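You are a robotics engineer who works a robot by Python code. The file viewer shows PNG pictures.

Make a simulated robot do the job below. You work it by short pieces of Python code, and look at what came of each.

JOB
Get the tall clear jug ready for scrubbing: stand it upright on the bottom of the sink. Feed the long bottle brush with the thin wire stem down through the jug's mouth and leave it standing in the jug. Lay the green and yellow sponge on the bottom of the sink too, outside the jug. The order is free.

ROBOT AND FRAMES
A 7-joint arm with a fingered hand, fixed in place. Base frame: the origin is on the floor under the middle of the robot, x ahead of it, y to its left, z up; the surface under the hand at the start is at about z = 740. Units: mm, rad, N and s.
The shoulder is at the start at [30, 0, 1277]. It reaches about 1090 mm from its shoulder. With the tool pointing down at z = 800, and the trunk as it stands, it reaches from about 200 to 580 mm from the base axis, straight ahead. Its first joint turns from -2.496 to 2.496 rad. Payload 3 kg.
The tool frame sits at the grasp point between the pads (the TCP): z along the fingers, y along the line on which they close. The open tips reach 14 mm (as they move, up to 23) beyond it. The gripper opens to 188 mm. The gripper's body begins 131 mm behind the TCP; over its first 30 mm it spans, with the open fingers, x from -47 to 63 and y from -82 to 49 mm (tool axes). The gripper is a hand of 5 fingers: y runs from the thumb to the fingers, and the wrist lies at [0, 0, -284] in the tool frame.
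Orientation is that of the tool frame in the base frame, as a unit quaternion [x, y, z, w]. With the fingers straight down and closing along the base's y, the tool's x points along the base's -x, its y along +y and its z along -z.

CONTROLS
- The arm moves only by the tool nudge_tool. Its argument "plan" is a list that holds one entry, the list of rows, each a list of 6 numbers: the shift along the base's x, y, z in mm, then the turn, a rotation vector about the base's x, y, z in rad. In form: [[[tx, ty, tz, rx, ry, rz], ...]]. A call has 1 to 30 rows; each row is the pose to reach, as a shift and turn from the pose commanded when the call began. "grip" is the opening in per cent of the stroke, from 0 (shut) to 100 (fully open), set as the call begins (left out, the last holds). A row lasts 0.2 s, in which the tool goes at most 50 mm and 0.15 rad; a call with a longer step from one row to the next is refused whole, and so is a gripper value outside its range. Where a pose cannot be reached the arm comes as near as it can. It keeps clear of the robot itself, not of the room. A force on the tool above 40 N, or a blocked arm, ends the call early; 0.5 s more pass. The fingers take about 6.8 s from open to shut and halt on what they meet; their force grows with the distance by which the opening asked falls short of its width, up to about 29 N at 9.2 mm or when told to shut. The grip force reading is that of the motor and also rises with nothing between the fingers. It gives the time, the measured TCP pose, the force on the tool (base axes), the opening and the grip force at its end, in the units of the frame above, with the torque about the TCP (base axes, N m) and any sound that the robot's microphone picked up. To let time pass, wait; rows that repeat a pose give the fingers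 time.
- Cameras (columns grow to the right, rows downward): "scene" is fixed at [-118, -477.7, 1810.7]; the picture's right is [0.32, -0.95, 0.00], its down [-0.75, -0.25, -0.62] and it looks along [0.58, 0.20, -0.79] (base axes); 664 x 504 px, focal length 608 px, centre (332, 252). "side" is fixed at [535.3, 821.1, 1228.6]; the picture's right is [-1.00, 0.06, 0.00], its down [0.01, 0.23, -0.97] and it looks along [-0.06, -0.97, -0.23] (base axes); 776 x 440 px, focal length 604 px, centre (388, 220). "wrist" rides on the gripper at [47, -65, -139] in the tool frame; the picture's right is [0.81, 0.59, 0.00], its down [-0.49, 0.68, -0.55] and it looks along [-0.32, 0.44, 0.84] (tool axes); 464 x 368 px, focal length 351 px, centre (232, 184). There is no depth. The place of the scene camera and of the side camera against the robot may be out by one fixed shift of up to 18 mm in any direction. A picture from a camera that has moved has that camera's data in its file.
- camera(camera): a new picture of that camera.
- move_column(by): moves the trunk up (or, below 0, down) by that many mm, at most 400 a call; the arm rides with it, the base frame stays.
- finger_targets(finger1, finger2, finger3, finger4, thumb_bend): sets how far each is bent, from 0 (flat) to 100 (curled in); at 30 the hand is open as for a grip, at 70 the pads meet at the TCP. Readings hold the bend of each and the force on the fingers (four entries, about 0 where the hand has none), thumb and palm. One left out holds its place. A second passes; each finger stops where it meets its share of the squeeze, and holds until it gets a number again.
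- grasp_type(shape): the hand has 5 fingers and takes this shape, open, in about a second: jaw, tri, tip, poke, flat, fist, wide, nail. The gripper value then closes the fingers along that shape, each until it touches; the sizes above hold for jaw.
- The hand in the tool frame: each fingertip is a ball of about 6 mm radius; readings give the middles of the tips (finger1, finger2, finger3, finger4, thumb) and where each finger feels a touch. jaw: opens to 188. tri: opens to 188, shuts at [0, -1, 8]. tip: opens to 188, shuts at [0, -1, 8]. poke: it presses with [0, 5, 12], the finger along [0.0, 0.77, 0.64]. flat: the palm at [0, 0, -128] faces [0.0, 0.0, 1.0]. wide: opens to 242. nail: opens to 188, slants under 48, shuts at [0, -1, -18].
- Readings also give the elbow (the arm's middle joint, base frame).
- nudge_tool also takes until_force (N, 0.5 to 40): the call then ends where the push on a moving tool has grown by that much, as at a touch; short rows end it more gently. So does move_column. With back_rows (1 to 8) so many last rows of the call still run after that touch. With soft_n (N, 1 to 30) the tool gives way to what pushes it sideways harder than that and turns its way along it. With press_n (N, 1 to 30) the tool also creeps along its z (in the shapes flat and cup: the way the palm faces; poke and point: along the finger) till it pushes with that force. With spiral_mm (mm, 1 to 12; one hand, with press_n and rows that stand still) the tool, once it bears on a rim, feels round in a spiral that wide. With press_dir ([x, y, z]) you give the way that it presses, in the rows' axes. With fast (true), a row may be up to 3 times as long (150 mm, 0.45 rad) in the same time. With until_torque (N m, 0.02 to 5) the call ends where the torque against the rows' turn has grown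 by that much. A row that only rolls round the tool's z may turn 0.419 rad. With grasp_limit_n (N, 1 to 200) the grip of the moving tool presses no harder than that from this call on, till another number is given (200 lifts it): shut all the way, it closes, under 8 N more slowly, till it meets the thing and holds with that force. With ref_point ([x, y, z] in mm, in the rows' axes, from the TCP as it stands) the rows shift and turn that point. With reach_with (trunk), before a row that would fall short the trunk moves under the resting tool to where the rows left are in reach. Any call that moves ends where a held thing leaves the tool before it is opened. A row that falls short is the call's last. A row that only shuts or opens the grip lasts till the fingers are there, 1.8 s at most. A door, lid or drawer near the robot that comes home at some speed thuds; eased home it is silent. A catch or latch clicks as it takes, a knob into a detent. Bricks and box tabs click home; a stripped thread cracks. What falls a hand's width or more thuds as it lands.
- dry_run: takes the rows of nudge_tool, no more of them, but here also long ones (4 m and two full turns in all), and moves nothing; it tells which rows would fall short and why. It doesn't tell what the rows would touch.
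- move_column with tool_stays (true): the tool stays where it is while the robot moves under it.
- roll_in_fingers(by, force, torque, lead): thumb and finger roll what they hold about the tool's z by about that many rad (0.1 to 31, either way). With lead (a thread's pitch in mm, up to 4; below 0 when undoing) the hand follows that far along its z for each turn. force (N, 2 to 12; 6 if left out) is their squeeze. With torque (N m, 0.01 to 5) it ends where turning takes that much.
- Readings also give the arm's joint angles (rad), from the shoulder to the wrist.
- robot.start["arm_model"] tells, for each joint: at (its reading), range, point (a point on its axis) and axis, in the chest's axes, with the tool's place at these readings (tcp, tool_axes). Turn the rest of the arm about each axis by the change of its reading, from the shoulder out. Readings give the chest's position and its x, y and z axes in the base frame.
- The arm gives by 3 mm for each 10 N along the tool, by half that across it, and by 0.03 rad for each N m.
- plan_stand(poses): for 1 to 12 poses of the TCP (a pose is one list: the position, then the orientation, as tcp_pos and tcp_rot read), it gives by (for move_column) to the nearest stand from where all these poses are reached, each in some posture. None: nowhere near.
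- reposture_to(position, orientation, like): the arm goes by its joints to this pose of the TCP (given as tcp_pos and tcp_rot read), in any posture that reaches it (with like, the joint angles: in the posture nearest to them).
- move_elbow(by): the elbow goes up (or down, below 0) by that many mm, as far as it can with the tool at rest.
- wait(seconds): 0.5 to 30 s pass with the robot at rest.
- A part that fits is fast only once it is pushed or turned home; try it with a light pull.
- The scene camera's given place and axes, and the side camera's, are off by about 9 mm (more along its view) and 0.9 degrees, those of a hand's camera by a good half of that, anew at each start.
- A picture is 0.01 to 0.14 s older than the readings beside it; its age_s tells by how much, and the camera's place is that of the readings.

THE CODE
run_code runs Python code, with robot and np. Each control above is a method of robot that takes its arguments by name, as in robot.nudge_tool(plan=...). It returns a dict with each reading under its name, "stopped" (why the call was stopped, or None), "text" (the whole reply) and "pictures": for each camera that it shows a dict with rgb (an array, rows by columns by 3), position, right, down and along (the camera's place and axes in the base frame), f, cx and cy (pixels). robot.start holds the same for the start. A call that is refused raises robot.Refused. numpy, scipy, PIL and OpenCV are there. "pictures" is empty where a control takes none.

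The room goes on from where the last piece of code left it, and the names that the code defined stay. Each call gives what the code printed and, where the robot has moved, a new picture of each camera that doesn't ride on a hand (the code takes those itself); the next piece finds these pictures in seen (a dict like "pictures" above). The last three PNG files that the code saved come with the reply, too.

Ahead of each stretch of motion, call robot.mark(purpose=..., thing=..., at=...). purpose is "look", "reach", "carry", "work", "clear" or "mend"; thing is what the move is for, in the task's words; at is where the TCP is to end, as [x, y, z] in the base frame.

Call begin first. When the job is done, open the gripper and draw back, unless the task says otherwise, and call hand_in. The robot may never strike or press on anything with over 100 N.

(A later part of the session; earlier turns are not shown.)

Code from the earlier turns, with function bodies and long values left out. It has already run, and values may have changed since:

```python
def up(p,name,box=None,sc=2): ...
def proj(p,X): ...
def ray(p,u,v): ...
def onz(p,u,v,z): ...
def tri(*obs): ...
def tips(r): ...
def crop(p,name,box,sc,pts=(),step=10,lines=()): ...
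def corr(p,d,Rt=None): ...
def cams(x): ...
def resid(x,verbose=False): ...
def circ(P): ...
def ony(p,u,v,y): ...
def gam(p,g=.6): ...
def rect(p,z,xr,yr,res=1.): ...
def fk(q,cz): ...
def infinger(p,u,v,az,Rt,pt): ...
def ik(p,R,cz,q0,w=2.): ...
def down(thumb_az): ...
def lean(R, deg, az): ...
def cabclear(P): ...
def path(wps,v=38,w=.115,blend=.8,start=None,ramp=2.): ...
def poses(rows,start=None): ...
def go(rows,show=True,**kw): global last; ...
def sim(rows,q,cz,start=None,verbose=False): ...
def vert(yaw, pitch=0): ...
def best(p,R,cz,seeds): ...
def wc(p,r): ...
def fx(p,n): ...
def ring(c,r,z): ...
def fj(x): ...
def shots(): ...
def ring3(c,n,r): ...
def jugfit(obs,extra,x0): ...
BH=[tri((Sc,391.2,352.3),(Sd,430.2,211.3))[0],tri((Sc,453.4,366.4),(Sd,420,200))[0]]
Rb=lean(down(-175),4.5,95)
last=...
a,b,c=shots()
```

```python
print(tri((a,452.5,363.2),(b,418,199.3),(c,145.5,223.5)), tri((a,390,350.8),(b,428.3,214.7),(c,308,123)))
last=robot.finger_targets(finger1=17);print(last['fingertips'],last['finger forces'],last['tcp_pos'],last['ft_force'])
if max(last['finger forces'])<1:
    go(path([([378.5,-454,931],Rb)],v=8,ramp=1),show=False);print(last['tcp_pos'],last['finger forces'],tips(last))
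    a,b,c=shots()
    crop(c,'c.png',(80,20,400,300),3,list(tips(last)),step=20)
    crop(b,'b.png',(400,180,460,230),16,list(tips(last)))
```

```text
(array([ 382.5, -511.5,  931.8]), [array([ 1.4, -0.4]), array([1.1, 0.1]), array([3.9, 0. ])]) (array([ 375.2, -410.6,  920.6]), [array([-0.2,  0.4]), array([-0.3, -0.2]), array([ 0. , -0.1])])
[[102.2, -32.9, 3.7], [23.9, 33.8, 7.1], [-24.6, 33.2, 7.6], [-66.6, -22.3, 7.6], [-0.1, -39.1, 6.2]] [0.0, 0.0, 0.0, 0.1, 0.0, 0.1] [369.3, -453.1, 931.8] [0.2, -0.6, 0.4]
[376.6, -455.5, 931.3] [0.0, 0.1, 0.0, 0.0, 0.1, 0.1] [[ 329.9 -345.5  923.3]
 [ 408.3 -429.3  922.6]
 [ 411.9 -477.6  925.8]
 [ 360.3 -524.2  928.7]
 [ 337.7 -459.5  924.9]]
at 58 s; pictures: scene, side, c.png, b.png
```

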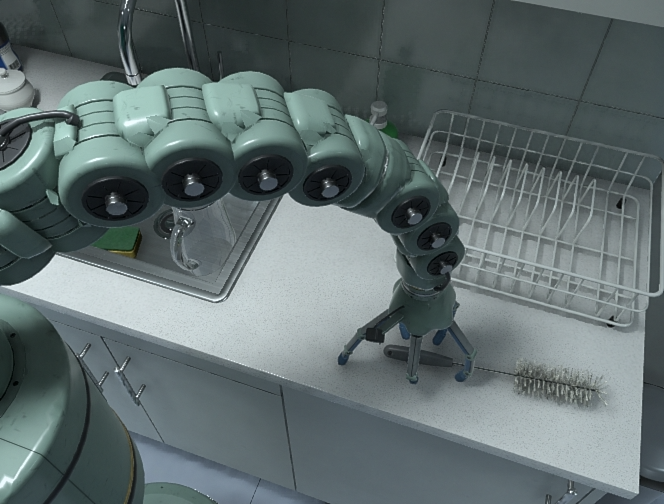

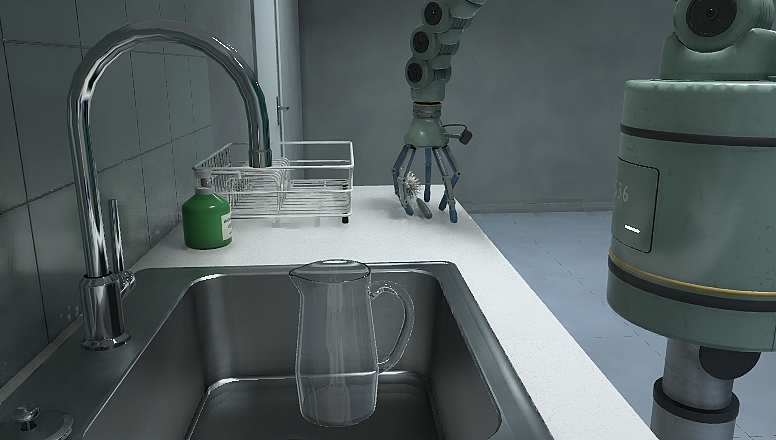

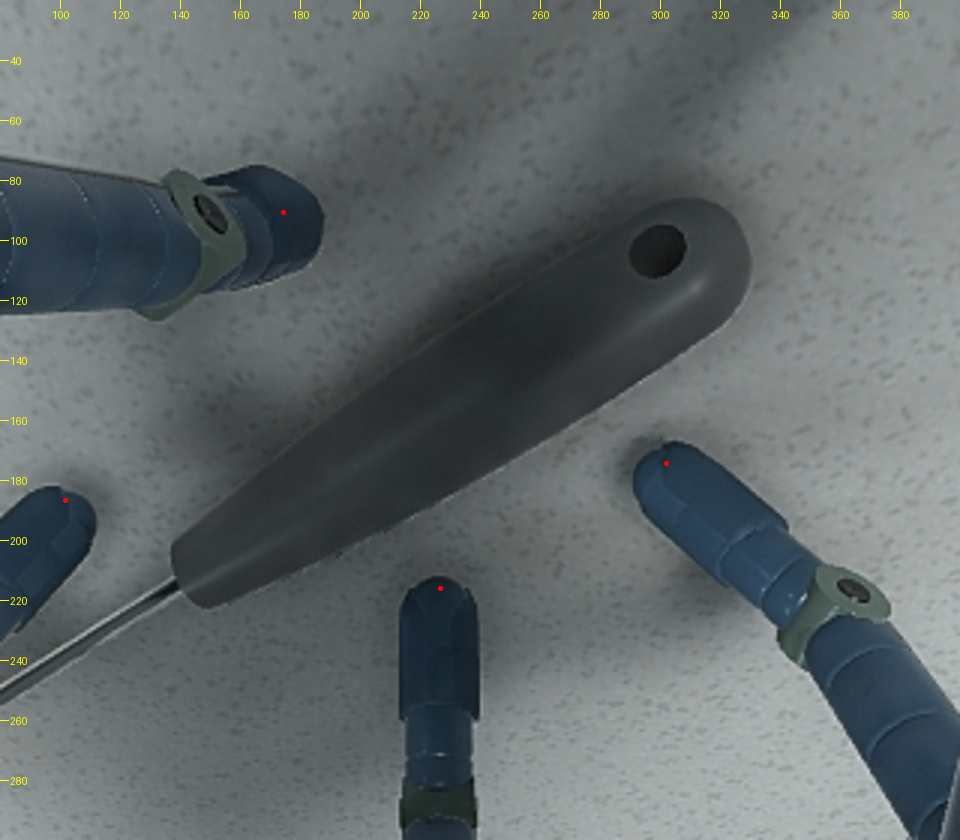

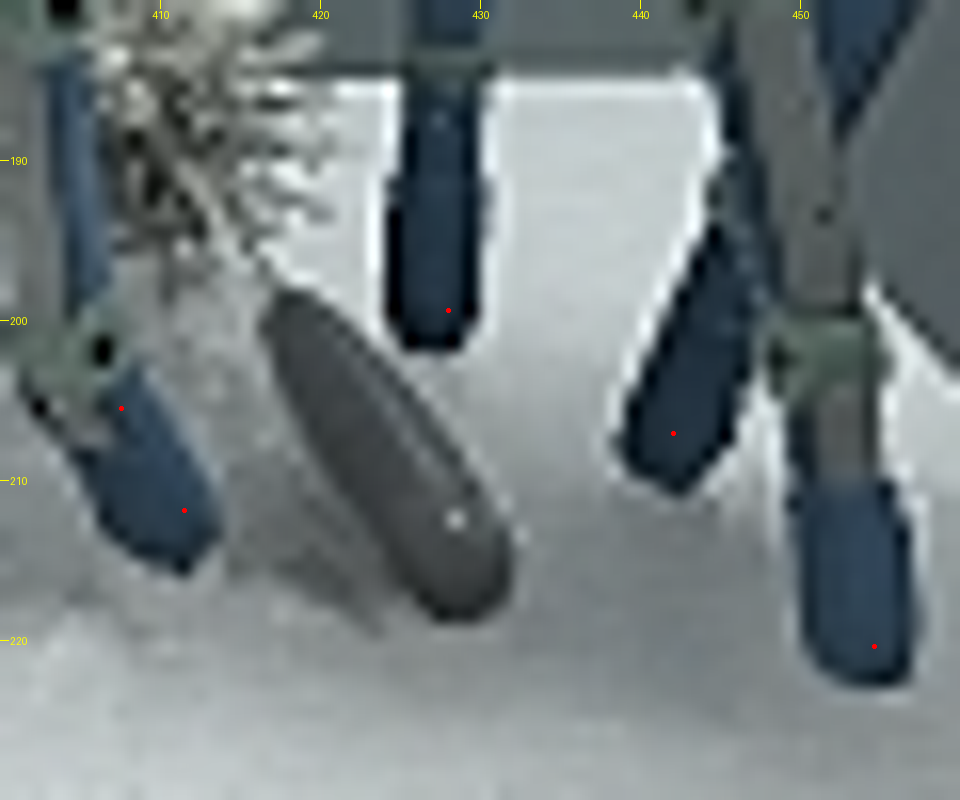

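```python
last=robot.finger_targets(finger2=69,finger3=69,thumb_bend=70);print(last['text'])
a,b,c=shots()
crop(c,'c.png',(80,20,400,300),3,list(tips(last)),step=20)
crop(b,'b.png',(390,160,460,230),12,list(tips(last)))
```

```text
clock: 58.8
tcp_pos: [378.5, -455.3, 930.6]
tcp_rot: [0.676, 0.736, -0.023, 0.03]
ft_force: [0.1, 0.4, 0.5]
mean force: [0.0, -0.1, -0.11]
ft_torque: [-0.04, 0.01, -0.03]
gripper_width: 101.3
gripper_force: 3.4
shape: fingers
bend: [17.0, 64.0, 64.0, 43.0, 69.0]
finger forces: [0.0, 1.6, 1.4, 0.1, 3.4, 0.0]
fingertips: [[113.9, -36.9, -0.9], [11.7, 16.2, 10.0], [-10.8, 15.0, 10.0], [-66.6, -22.3, 7.6], [-0.1, -13.3, 8.9]]
touch: [-, [12.4, 11.7, 7.6], [-10.7, 11.0, 8.7], -, [0.8, -8.8, 7.5]]
joint angles: [0.787, 0.421, 0.089, 0.262, -0.127, 0.255, -0.955]
elbow: [291.5, -322.0, 1402.6]
trunk travel left (down, up): [-311.0, 179.0]
chest position: [1.0, -0.5, 1288.5]
chest axes: [[1.0, 0.0, 0.0], [0.0, 1.0, 0.0], [0.0, 0.0, 1.0]]
at 59 s; pictures: scene, side, c.png, b.png
```

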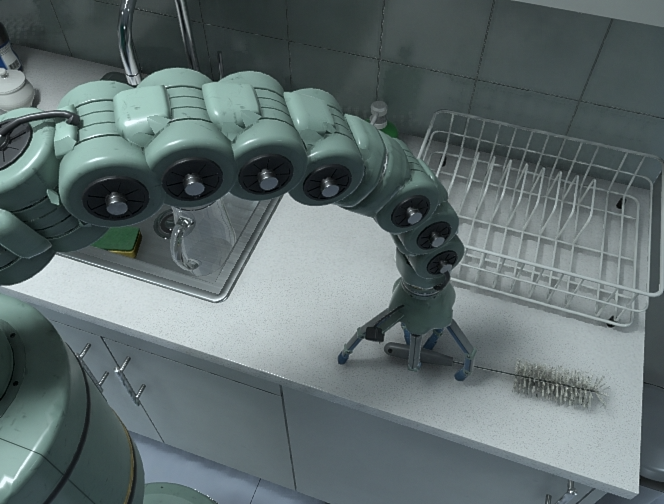

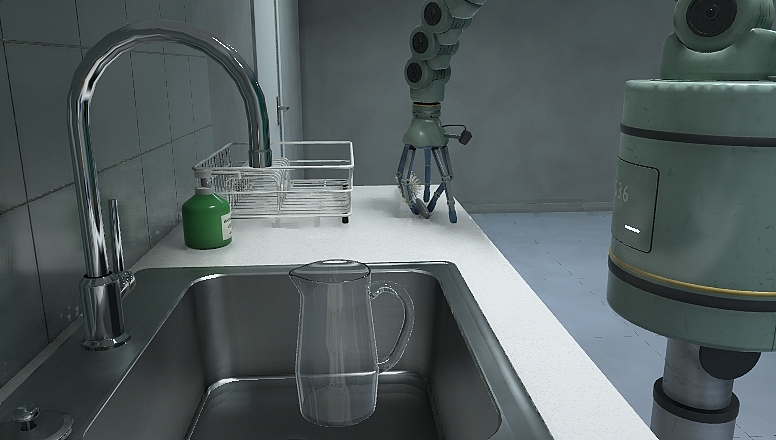

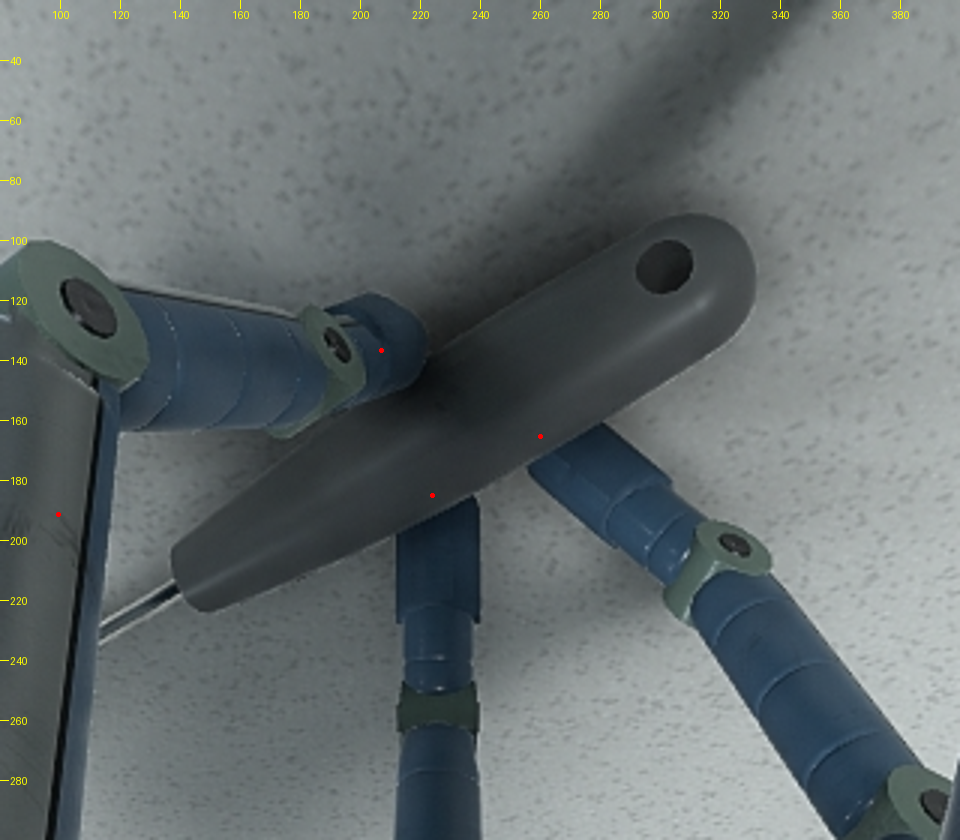

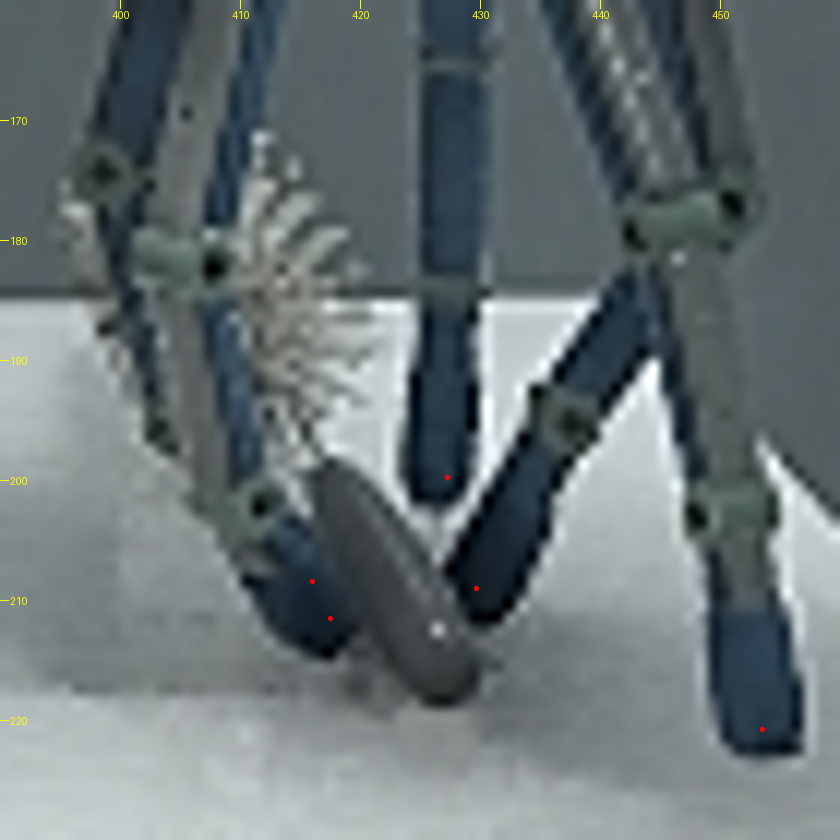

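```python
r=robot.camera(camera='wrist');print(r['text'])
```

```text
taken
at 59 s; pictures: none, as the robot has not moved
```

```python
last=robot.finger_targets(finger2=61,finger3=61,thumb_bend=63);print(last['fingertips'],last['finger forces'],last['bend'])
go([[0,0,2.5,0,0,0],[0,0,5,0,0,0]],show=False);print(last['tcp_pos'],last['fingertips'],last['finger forces'],last['bend'])
last=robot.finger_targets(finger2=74,finger3=74,thumb_bend=78);print(last['text'])
a,b,c=shots()
crop(c,'c.png',(80,20,400,300),3,list(tips(last)),step=20)
crop(b,'b.png',(390,160,460,230),12,list(tips(last)))
```

```text
[[113.9, -36.9, -0.9], [16.3, 22.0, 7.5], [-16.0, 21.4, 7.3], [-66.6, -22.3, 7.6], [0.0, -24.0, 6.7]] [0.0, 0.0, 0.1, 0.0, 0.1, 0.0] [17.0, 61.0, 61.0, 43.0, 62.0]
[378.3, -453.6, 934.8] [[113.9, -36.9, -0.9], [16.3, 22.0, 7.5], [-16.1, 22.0, 7.0], [-66.6, -22.3, 7.6], [0.0, -22.9, 7.1]] [0.1, 0.0, 0.0, 0.0, 0.1, 0.1] [17.0, 61.0, 61.0, 43.0, 63.0]
clock: 61.6
tcp_pos: [378.4, -455.8, 936.6]
tcp_rot: [0.676, 0.736, -0.023, 0.03]
ft_force: [0.1, -0.1, 1.0]
mean force: [0.1, 0.07, 0.65]
ft_torque: [0.02, -0.01, 0.01]
gripper_width: 101.5
gripper_force: 8.1
shape: fingers
bend: [17.0, 66.0, 66.0, 43.0, 66.0]
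finger forces: [0.0, 4.0, 3.6, 0.1, 7.8, 0.0]
fingertips: [[113.9, -36.9, -0.9], [10.0, 14.4, 6.0], [-9.8, 13.0, 5.7], [-66.6, -22.3, 7.6], [-0.3, -12.9, 5.9]]
touch: [-, [9.8, 8.8, 7.0], [-8.7, 8.8, 7.7], -, [-0.3, -7.8, 6.8]]
joint angles: [0.787, 0.415, 0.087, 0.264, -0.131, 0.257, -0.951]
elbow: [291.7, -322.9, 1406.8]
trunk travel left (down, up): [-311.0, 179.0]
chest position: [0.9, -0.4, 1288.5]
chest axes: [[1.0, 0.0, 0.0001], [0.0, 1.0, 0.0], [-0.0001, 0.0, 1.0]]
at 62 s; pictures: scene, side, c.png, b.png
```

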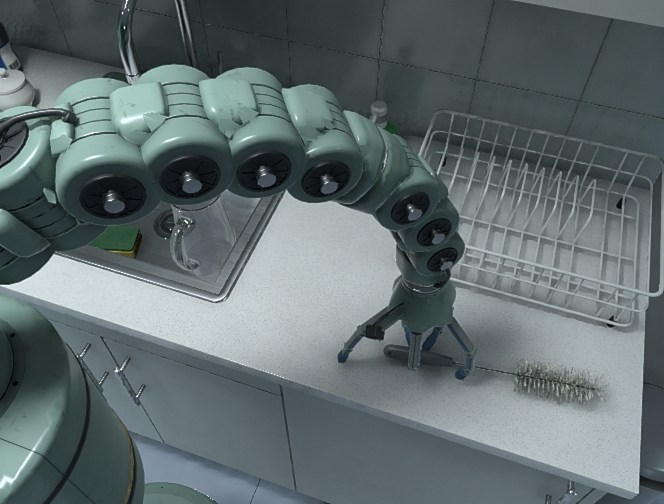

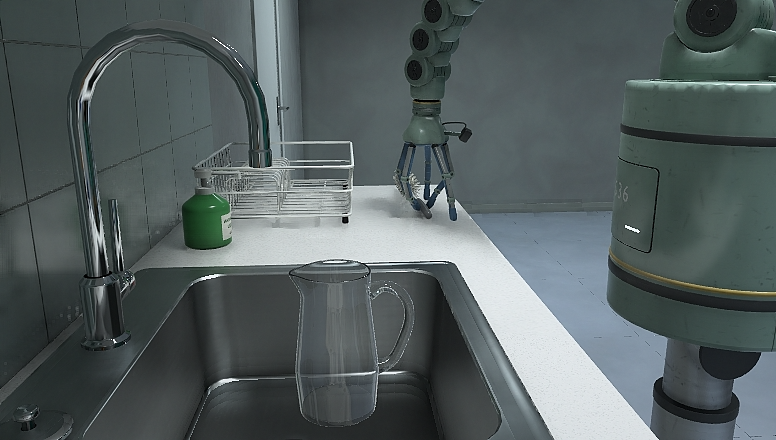

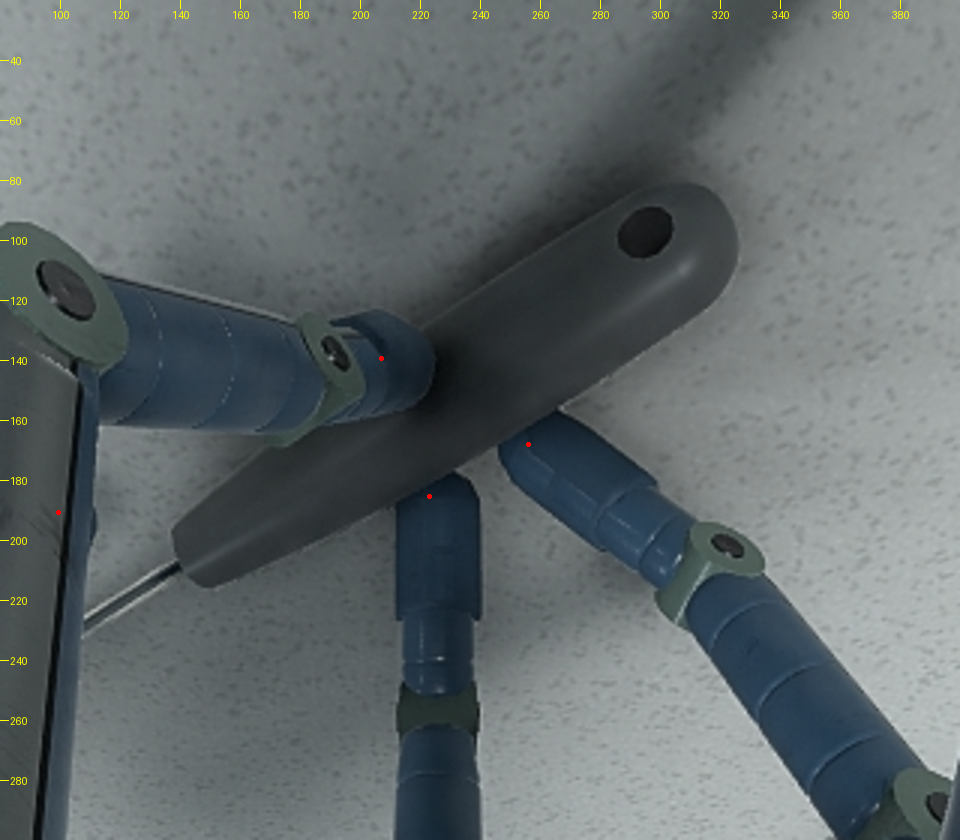

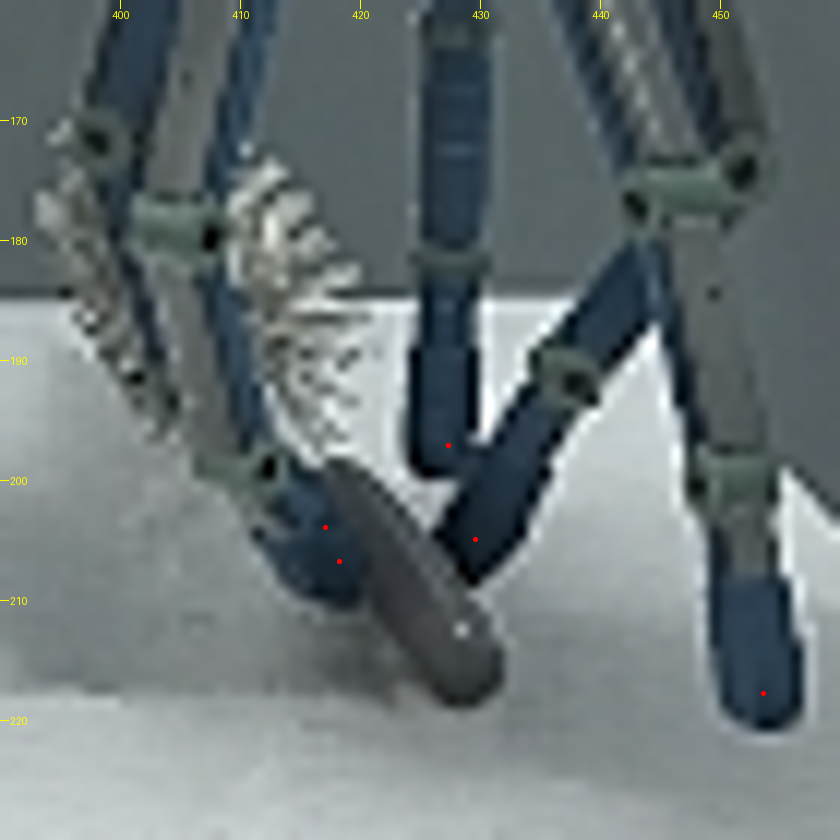

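```python
go([[0,0,-d,0,0,0] for d in(2,4,5.5,7)])
a,b,c=shots();print(tips(last))
crop(c,'c.png',(80,20,400,300),3,list(tips(last)),step=20)
crop(b,'b.png',(390,160,460,230),12,list(tips(last)))
```

```text
clock: 62.7
tcp_pos: [377.9, -456.3, 933.6]
tcp_rot: [0.676, 0.736, -0.025, 0.033]
ft_force: [0.1, 1.1, 13.6]
ft_torque: [-0.04, 0.0, 0.01]
gripper_width: 101.5
gripper_force: 12.1
shape: fingers
bend: [17.0, 66.0, 66.0, 43.0, 66.0]
finger forces: [0.0, 6.1, 5.5, 0.1, 12.7, 0.0]
fingertips: [[113.9, -36.9, -0.9], [10.0, 14.4, 6.0], [-9.8, 13.0, 5.7], [-66.6, -22.3, 7.6], [-0.4, -11.2, 6.5]]
touch: [-, [10.8, 10.1, 5.8], [-9.2, 9.5, 7.4], -, [0.4, -8.1, 6.6]]
joint angles: [0.787, 0.417, 0.089, 0.264, -0.131, 0.255, -0.953]
elbow: [289.6, -324.9, 1404.5]
joints allow a turn about the tool's z of: [4.189, -2.094]
trunk travel left (down, up): [-311.0, 179.0]
chest position: [-0.9, 1.1, 1288.5]
chest axes: [[1.0, 0.0, 0.0004], [0.0, 1.0, -0.0005], [-0.0004, 0.0005, 1.0]]
[[ 331.5 -346.3  924.8]
 [ 391.5 -445.6  926.9]
 [ 391.8 -465.4  928.8]
 [ 361.4 -525.   931.3]
 [ 366.9 -458.2  927.1]]
at 63 s; pictures: scene, side, c.png, b.png
```

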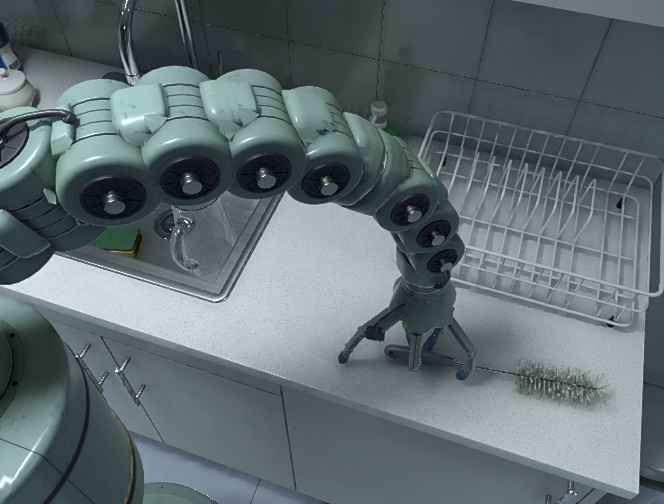

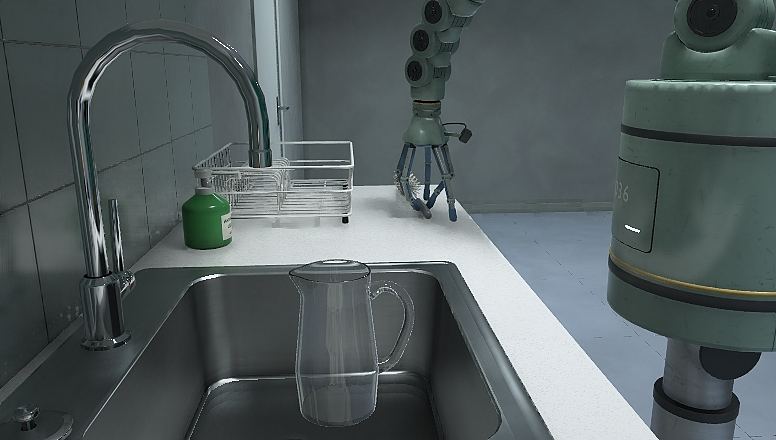

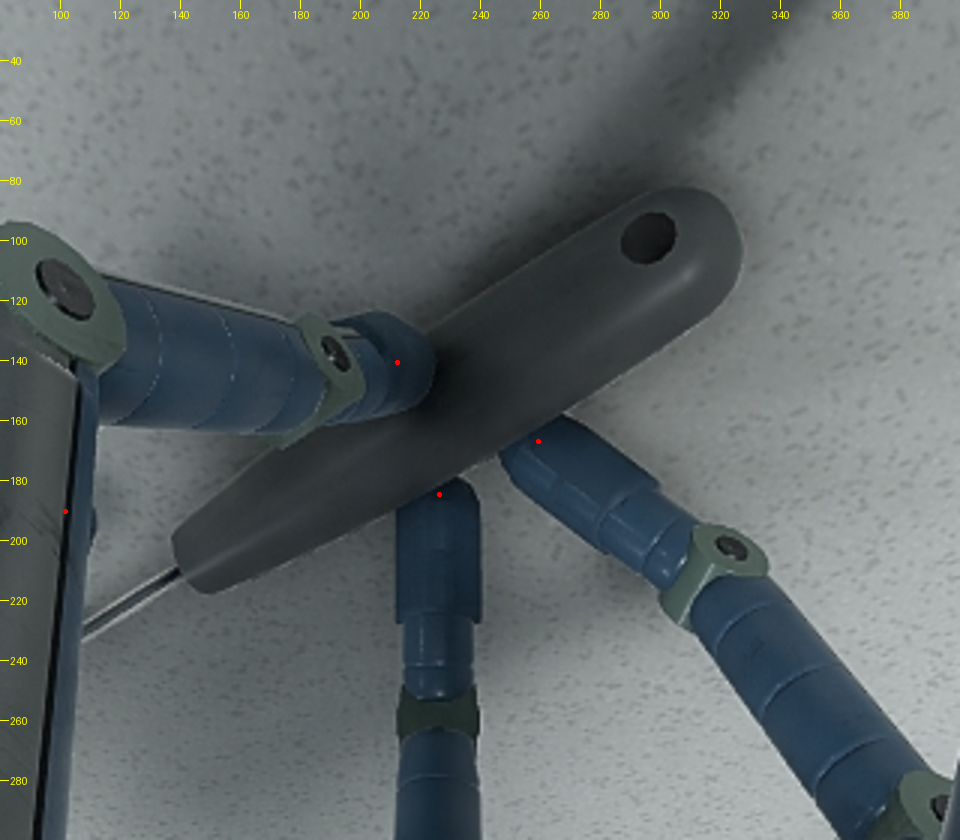

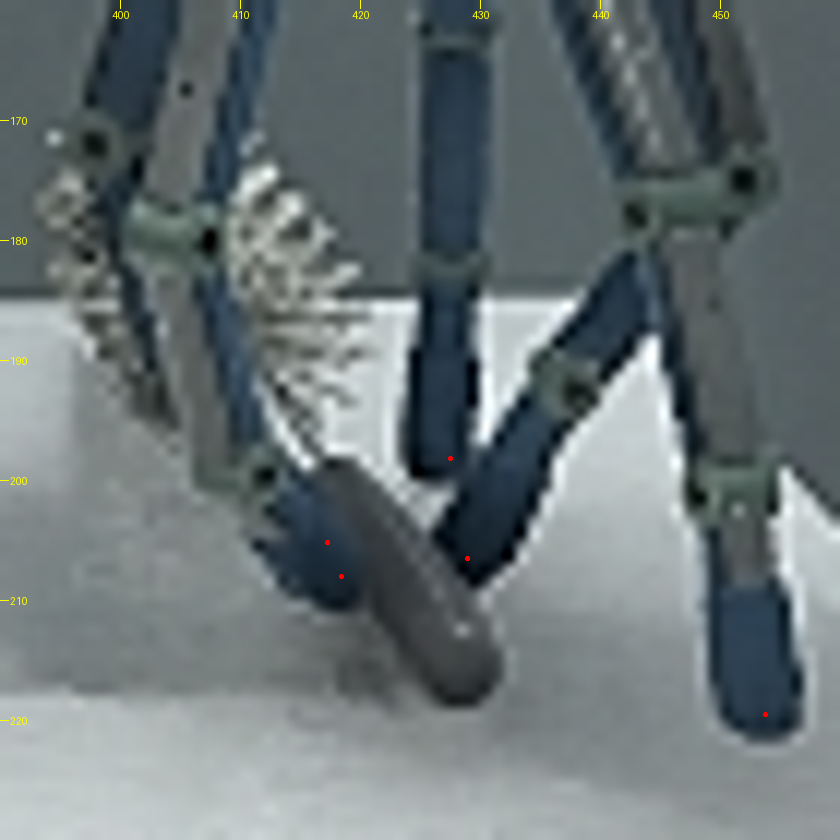

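```python
robot.mark(purpose='carry',thing='long bottle brush',at=[564,29,1265])
go([[0,0,d,0,0,0] for d in(4,10,18,28,38,44)],grasp_limit_n=22)
a,b,c=shots();print(tips(last))
crop(c,'c.png',(0,20,400,320),2.5,list(tips(last)),step=20)
crop(b,'b.png',(370,140,470,230),10,list(tips(last)))
crop(a,'a.png',(350,290,630,430),5,list(tips(last)))
```

```text
CMD RESET
clock: 64.3
tcp_pos: [377.3, -454.4, 973.4]
tcp_rot: [0.676, 0.736, -0.025, 0.03]
ft_force: [-0.3, 0.1, -0.7]
ft_torque: [0.02, 0.01, -0.01]
gripper_width: 103.8
gripper_force: 0.0
shape: fingers
bend: [17.0, 70.0, 69.0, 43.0, 68.0]
finger forces: [0.0, 0.1, 0.0, 0.0, 0.0, 0.1]
fingertips: [[113.9, -36.9, -0.9], [4.9, 6.7, 3.1], [-6.3, 8.3, 3.6], [-66.6, -22.3, 7.6], [0.2, -2.3, 2.0]]
joint angles: [0.789, 0.386, 0.089, 0.272, -0.143, 0.276, -0.946]
elbow: [284.3, -316.5, 1437.6]
joints allow a turn about the tool's z of: [4.189, -1.92]
trunk travel left (down, up): [-311.0, 179.0]
chest position: [0.2, -0.1, 1287.3]
chest axes: [[1.0, 0.0, 0.0], [0.0, 1.0, 0.0001], [0.0, -0.0001, 1.0]]
stopped in row 6: the held thing left the tool; the commanded pose is now the measured one
[[ 330.9 -344.3  965.3]
 [ 383.6 -449.2  970. ]
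 [ 386.1 -460.2  970.3]
 [ 360.8 -523.   970.9]
 [ 375.  -454.6  971.4]]
at 64 s; pictures: scene, side, c.png, b.png, a.png
```

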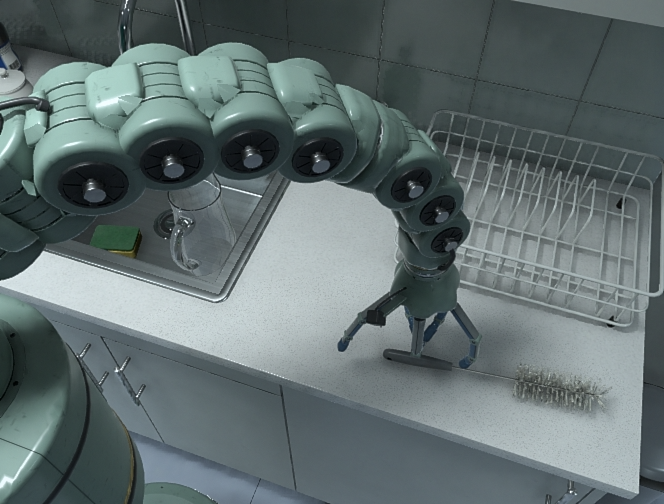

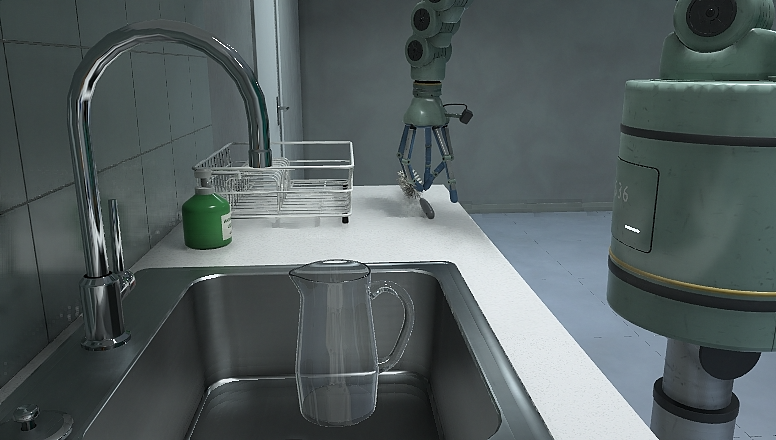

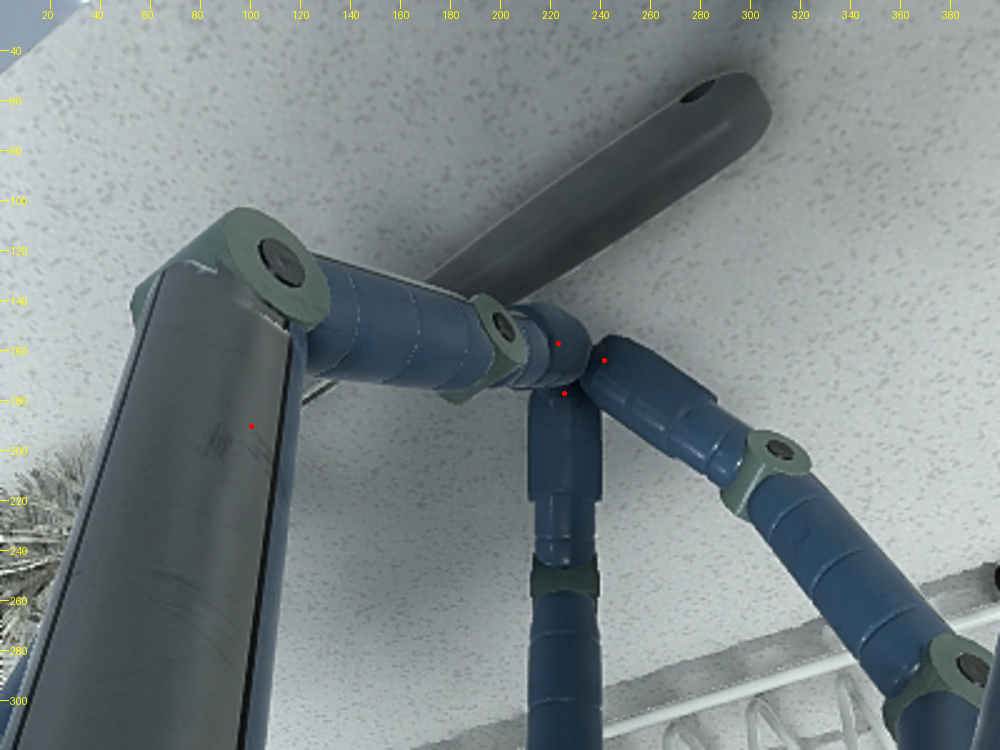

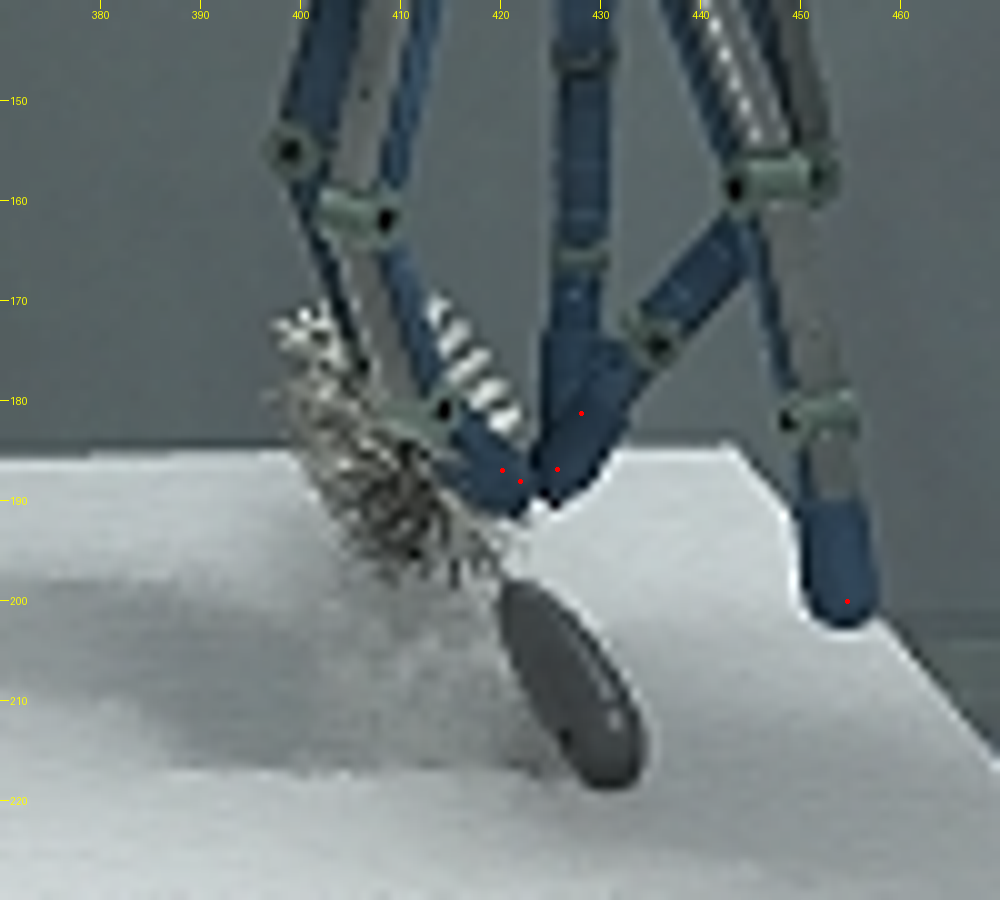

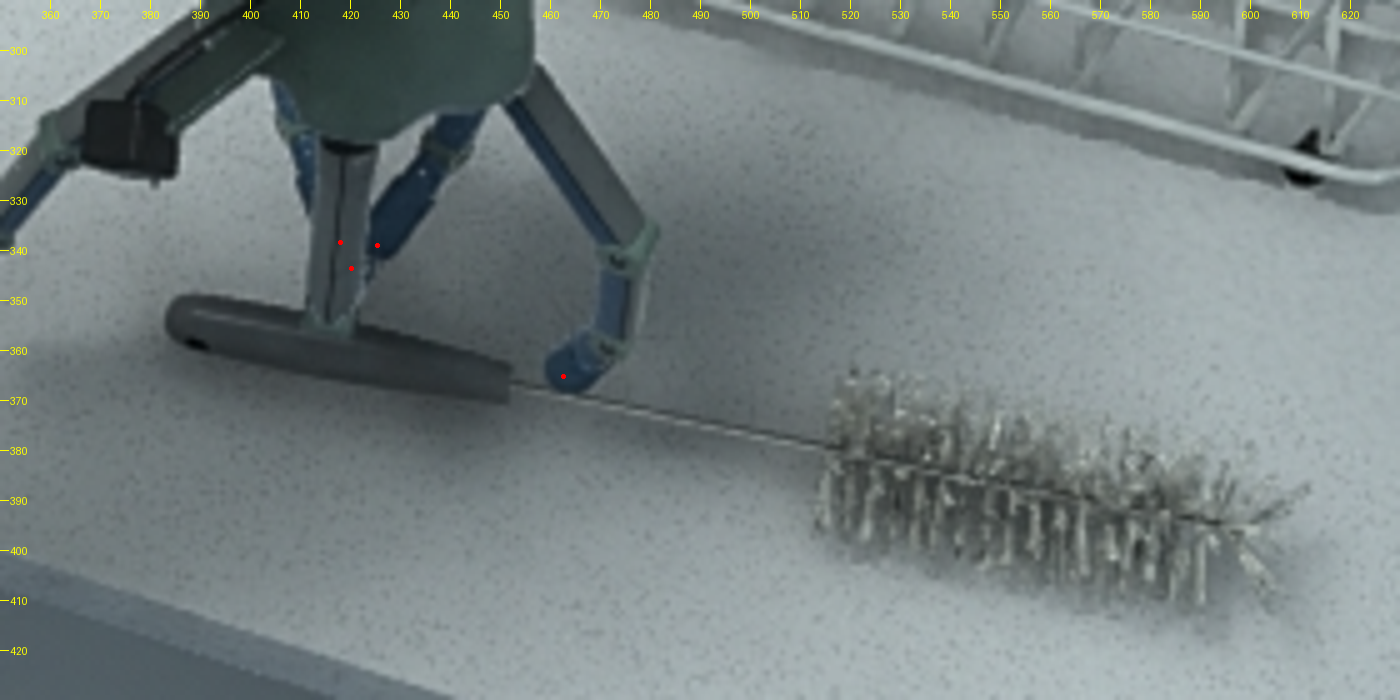

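```python
e1=tri((a,389.3,354.3),(b,430.6,214.8),(c,290,66));e2=tri((a,452,366.3),(b,421.3,199.6));e3=tri((a,557,388),(b,409.5,183.5))
print(e1,e2,e3)
# wire point in wrist picture against the wire's plane from the scene camera
n=np.cross(ray(a,452,366.3),ray(a,517,379.5));d=ray(c,126,177);Xw=c['position']+d*((a['position']-c['position'])@n)/(d@n);print(Xw)
d=ray(c,225,109);Xh=c['position']+d*((a['position']-c['position'])@n)/(d@n);print(Xh)
```

```text
(array([ 369.1, -411.4,  919.8]), [array([-0.1,  0.5]), array([0.2, 0. ]), array([1.1, 1.9])]) (array([ 376.9, -510.1,  931.1]), [array([ 0.2, -0.4]), array([0.3, 0.2])]) (array([ 388.5, -667. ,  939.3]), [array([-0. , -0.1]), array([0., 0.])])
[ 372.1 -526.7  941.7]
[ 365.1 -450.3  939. ]
at 64 s; pictures: none, as the robot has not moved
```

```python
robot.mark(purpose='mend',thing='long bottle brush',at=[373.5,-457.5,930.5])
Rb=lean(down(-175.6),2.5,94.4)
last=robot.grasp_type(shape='tri')
go(path([([373.5,-457.5,930.5],Rb)],v=6,ramp=2),show=False,grip=30);print(last['tcp_pos'],last['fingertips'],last['finger forces'],last['stopped'])
if not last['stopped'] and max(last['finger forces'])<1:
    dz=930.5-last['tcp_pos'][2]
    go([[0,0,dz if abs(dz)>1 else 0,0,0,0]],grip=0,grasp_limit_n=9)
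a,b,c=shots();print(tips(last))
crop(c,'c.png',(80,20,400,300),3,list(tips(last)),step=20)
crop(b,'b.png',(390,160,460,230),12,list(tips(last)))
```

```text
[373.7, -456.4, 931.0] [[137.2, -44.2, -16.3], [18.3, 25.2, 6.5], [-18.8, 23.9, 5.4], [-137.1, -44.9, -17.3], [-0.4, -32.3, 5.6]] [0.1, 0.1, 0.0, 0.1, 0.0, 0.0] None
clock: 70.3
tcp_pos: [373.7, -456.5, 930.9]
tcp_rot: [0.679, 0.734, -0.013, 0.019]
ft_force: [-0.1, 0.6, 0.6]
mean force: [0.04, 0.08, -0.02]
ft_torque: [0.0, 0.01, -0.02]
gripper_width: 16.2
gripper_force: 9.1
shape: tri
bend: [11.0, 67.0, 67.0, 12.0, 66.0]
finger forces: [0.1, 5.0, 4.1, 0.1, 9.1, 0.0]
fingertips: [[120.0, -39.1, -4.1], [7.9, 10.9, 7.0], [-7.7, 10.1, 7.8], [-119.8, -38.9, -3.7], [-0.2, -13.5, 7.5]]
touch: [-, [8.1, 7.4, 6.6], [-7.2, 7.0, 6.1], -, [-0.4, -11.0, 7.5]]
joint angles: [0.778, 0.428, 0.106, 0.246, -0.106, 0.276, -0.993]
elbow: [287.6, -331.6, 1395.7]
joints allow a turn about the tool's z of: [4.189, -2.094]
trunk travel left (down, up): [-311.0, 179.0]
chest position: [0.1, -0.0, 1287.3]
chest axes: [[1.0, 0.0, 0.0], [0.0, 1.0, 0.0], [0.0, 0.0, 1.0]]
[[ 325.4 -339.8  929.3]
 [ 384.  -448.1  923.6]
 [ 384.4 -463.7  923.5]
 [ 344.2 -578.7  939.8]
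 [ 360.3 -458.1  923.3]]
at 70 s; pictures: scene, side, c.png, b.png
```

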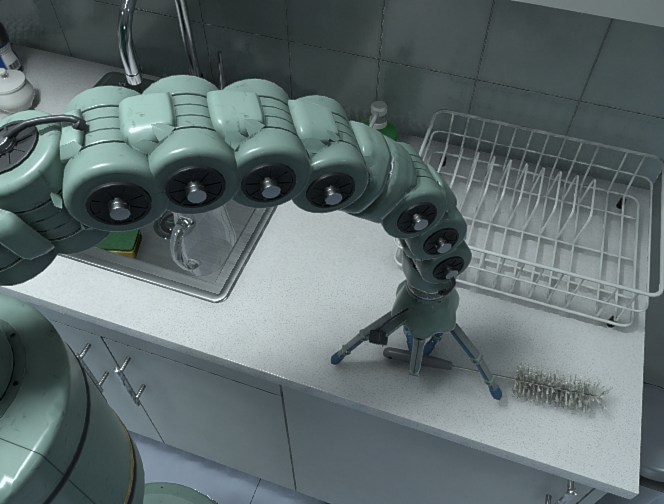

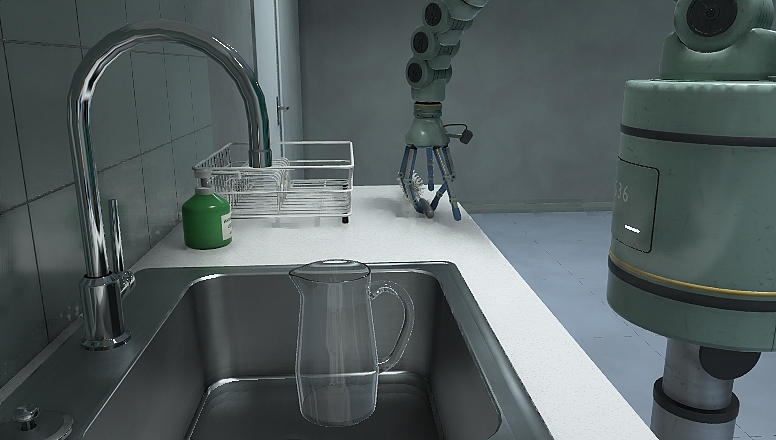

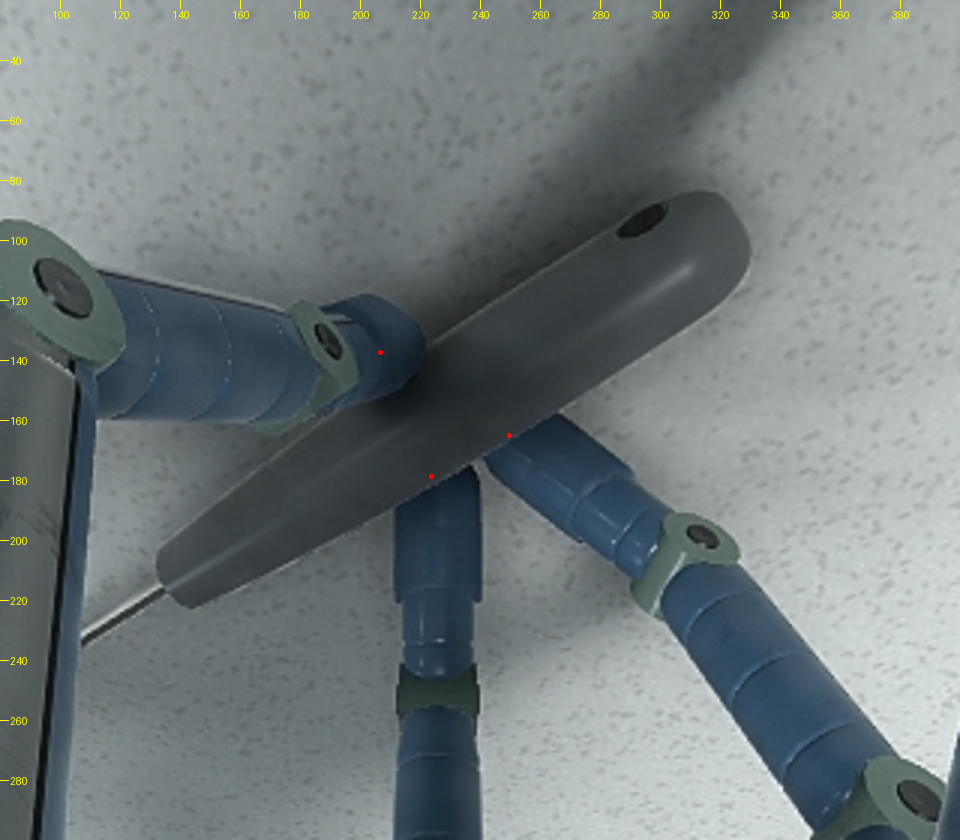

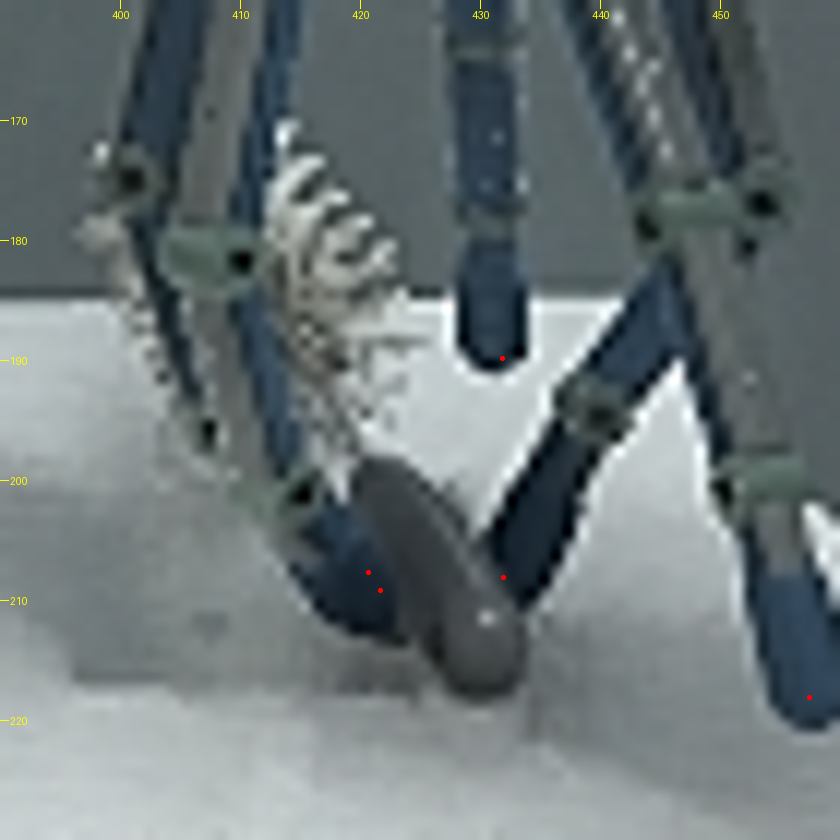

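```python
go(np.zeros((3,6)),grasp_limit_n=24)
if last['finger forces'][4]>14 and last['gripper_width']>12:
    robot.mark(purpose='carry',thing='long bottle brush',at=[564,29,1265])
    go([[0,0,d,0,0,0] for d in(3,8,15,22,28,31)])
a,b,c=shots()
crop(c,'c.png',(80,20,400,300),3,list(tips(last)),step=20)
crop(b,'b.png',(370,140,470,230),10,list(tips(last)))
```

```text
clock: 71.4
tcp_pos: [373.7, -456.5, 931.0]
tcp_rot: [0.679, 0.734, -0.013, 0.019]
ft_force: [0.4, -0.1, 0.6]
mean force: [-0.2, -0.16, -0.11]
ft_torque: [-0.02, 0.01, 0.03]
gripper_width: 15.6
gripper_force: 24.2
shape: tri
bend: [23.0, 68.0, 68.0, 25.0, 66.0]
finger forces: [0.1, 12.0, 12.3, 0.0, 24.1, 0.1]
fingertips: [[106.0, -34.2, 3.7], [7.6, 8.8, 7.0], [-5.6, 9.7, 6.0], [-102.6, -33.6, 4.8], [-0.2, -13.5, 7.5]]
touch: [-, [7.1, 5.6, 6.6], [-5.3, 5.8, 5.9], -, [-0.5, -10.6, 6.5]]
joint angles: [0.778, 0.428, 0.106, 0.246, -0.106, 0.276, -0.993]
elbow: [287.6, -331.6, 1395.7]
joints allow a turn about the tool's z of: [4.189, -2.094]
trunk travel left (down, up): [-311.0, 179.0]
chest position: [0.1, -0.0, 1287.3]
chest axes: [[1.0, 0.0, 0.0], [0.0, 1.0, 0.0], [0.0, 0.0, 1.0]]
clock: 73.2
tcp_pos: [374.4, -457.6, 960.0]
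tcp_rot: [0.679, 0.734, -0.013, 0.018]
ft_force: [-0.7, 0.4, -0.2]
ft_torque: [0.03, 0.03, 0.01]
gripper_width: 15.6
gripper_force: 23.7
shape: tri
bend: [25.0, 68.0, 68.0, 25.0, 66.0]
finger forces: [0.0, 12.3, 12.2, 0.1, 24.2, 0.1]
fingertips: [[102.2, -32.8, 5.3], [7.6, 8.8, 7.0], [-7.6, 8.6, 7.1], [-102.6, -33.6, 4.8], [-0.2, -13.5, 7.5]]
touch: [-, [6.0, 5.8, 6.2], [-6.0, 5.9, 6.3], -, [0.3, -10.7, 7.6]]
joint angles: [0.78, 0.405, 0.106, 0.251, -0.119, 0.293, -0.986]
elbow: [283.9, -325.2, 1422.9]
joints allow a turn about the tool's z of: [4.189, -2.094]
trunk travel left (down, up): [-311.0, 179.0]
chest position: [0.2, -0.1, 1287.3]
chest axes: [[1.0, 0.0, -0.0001], [0.0, 1.0, 0.0001], [0.0001, -0.0001, 1.0]]
at 73 s; pictures: scene, side, c.png, b.png
```

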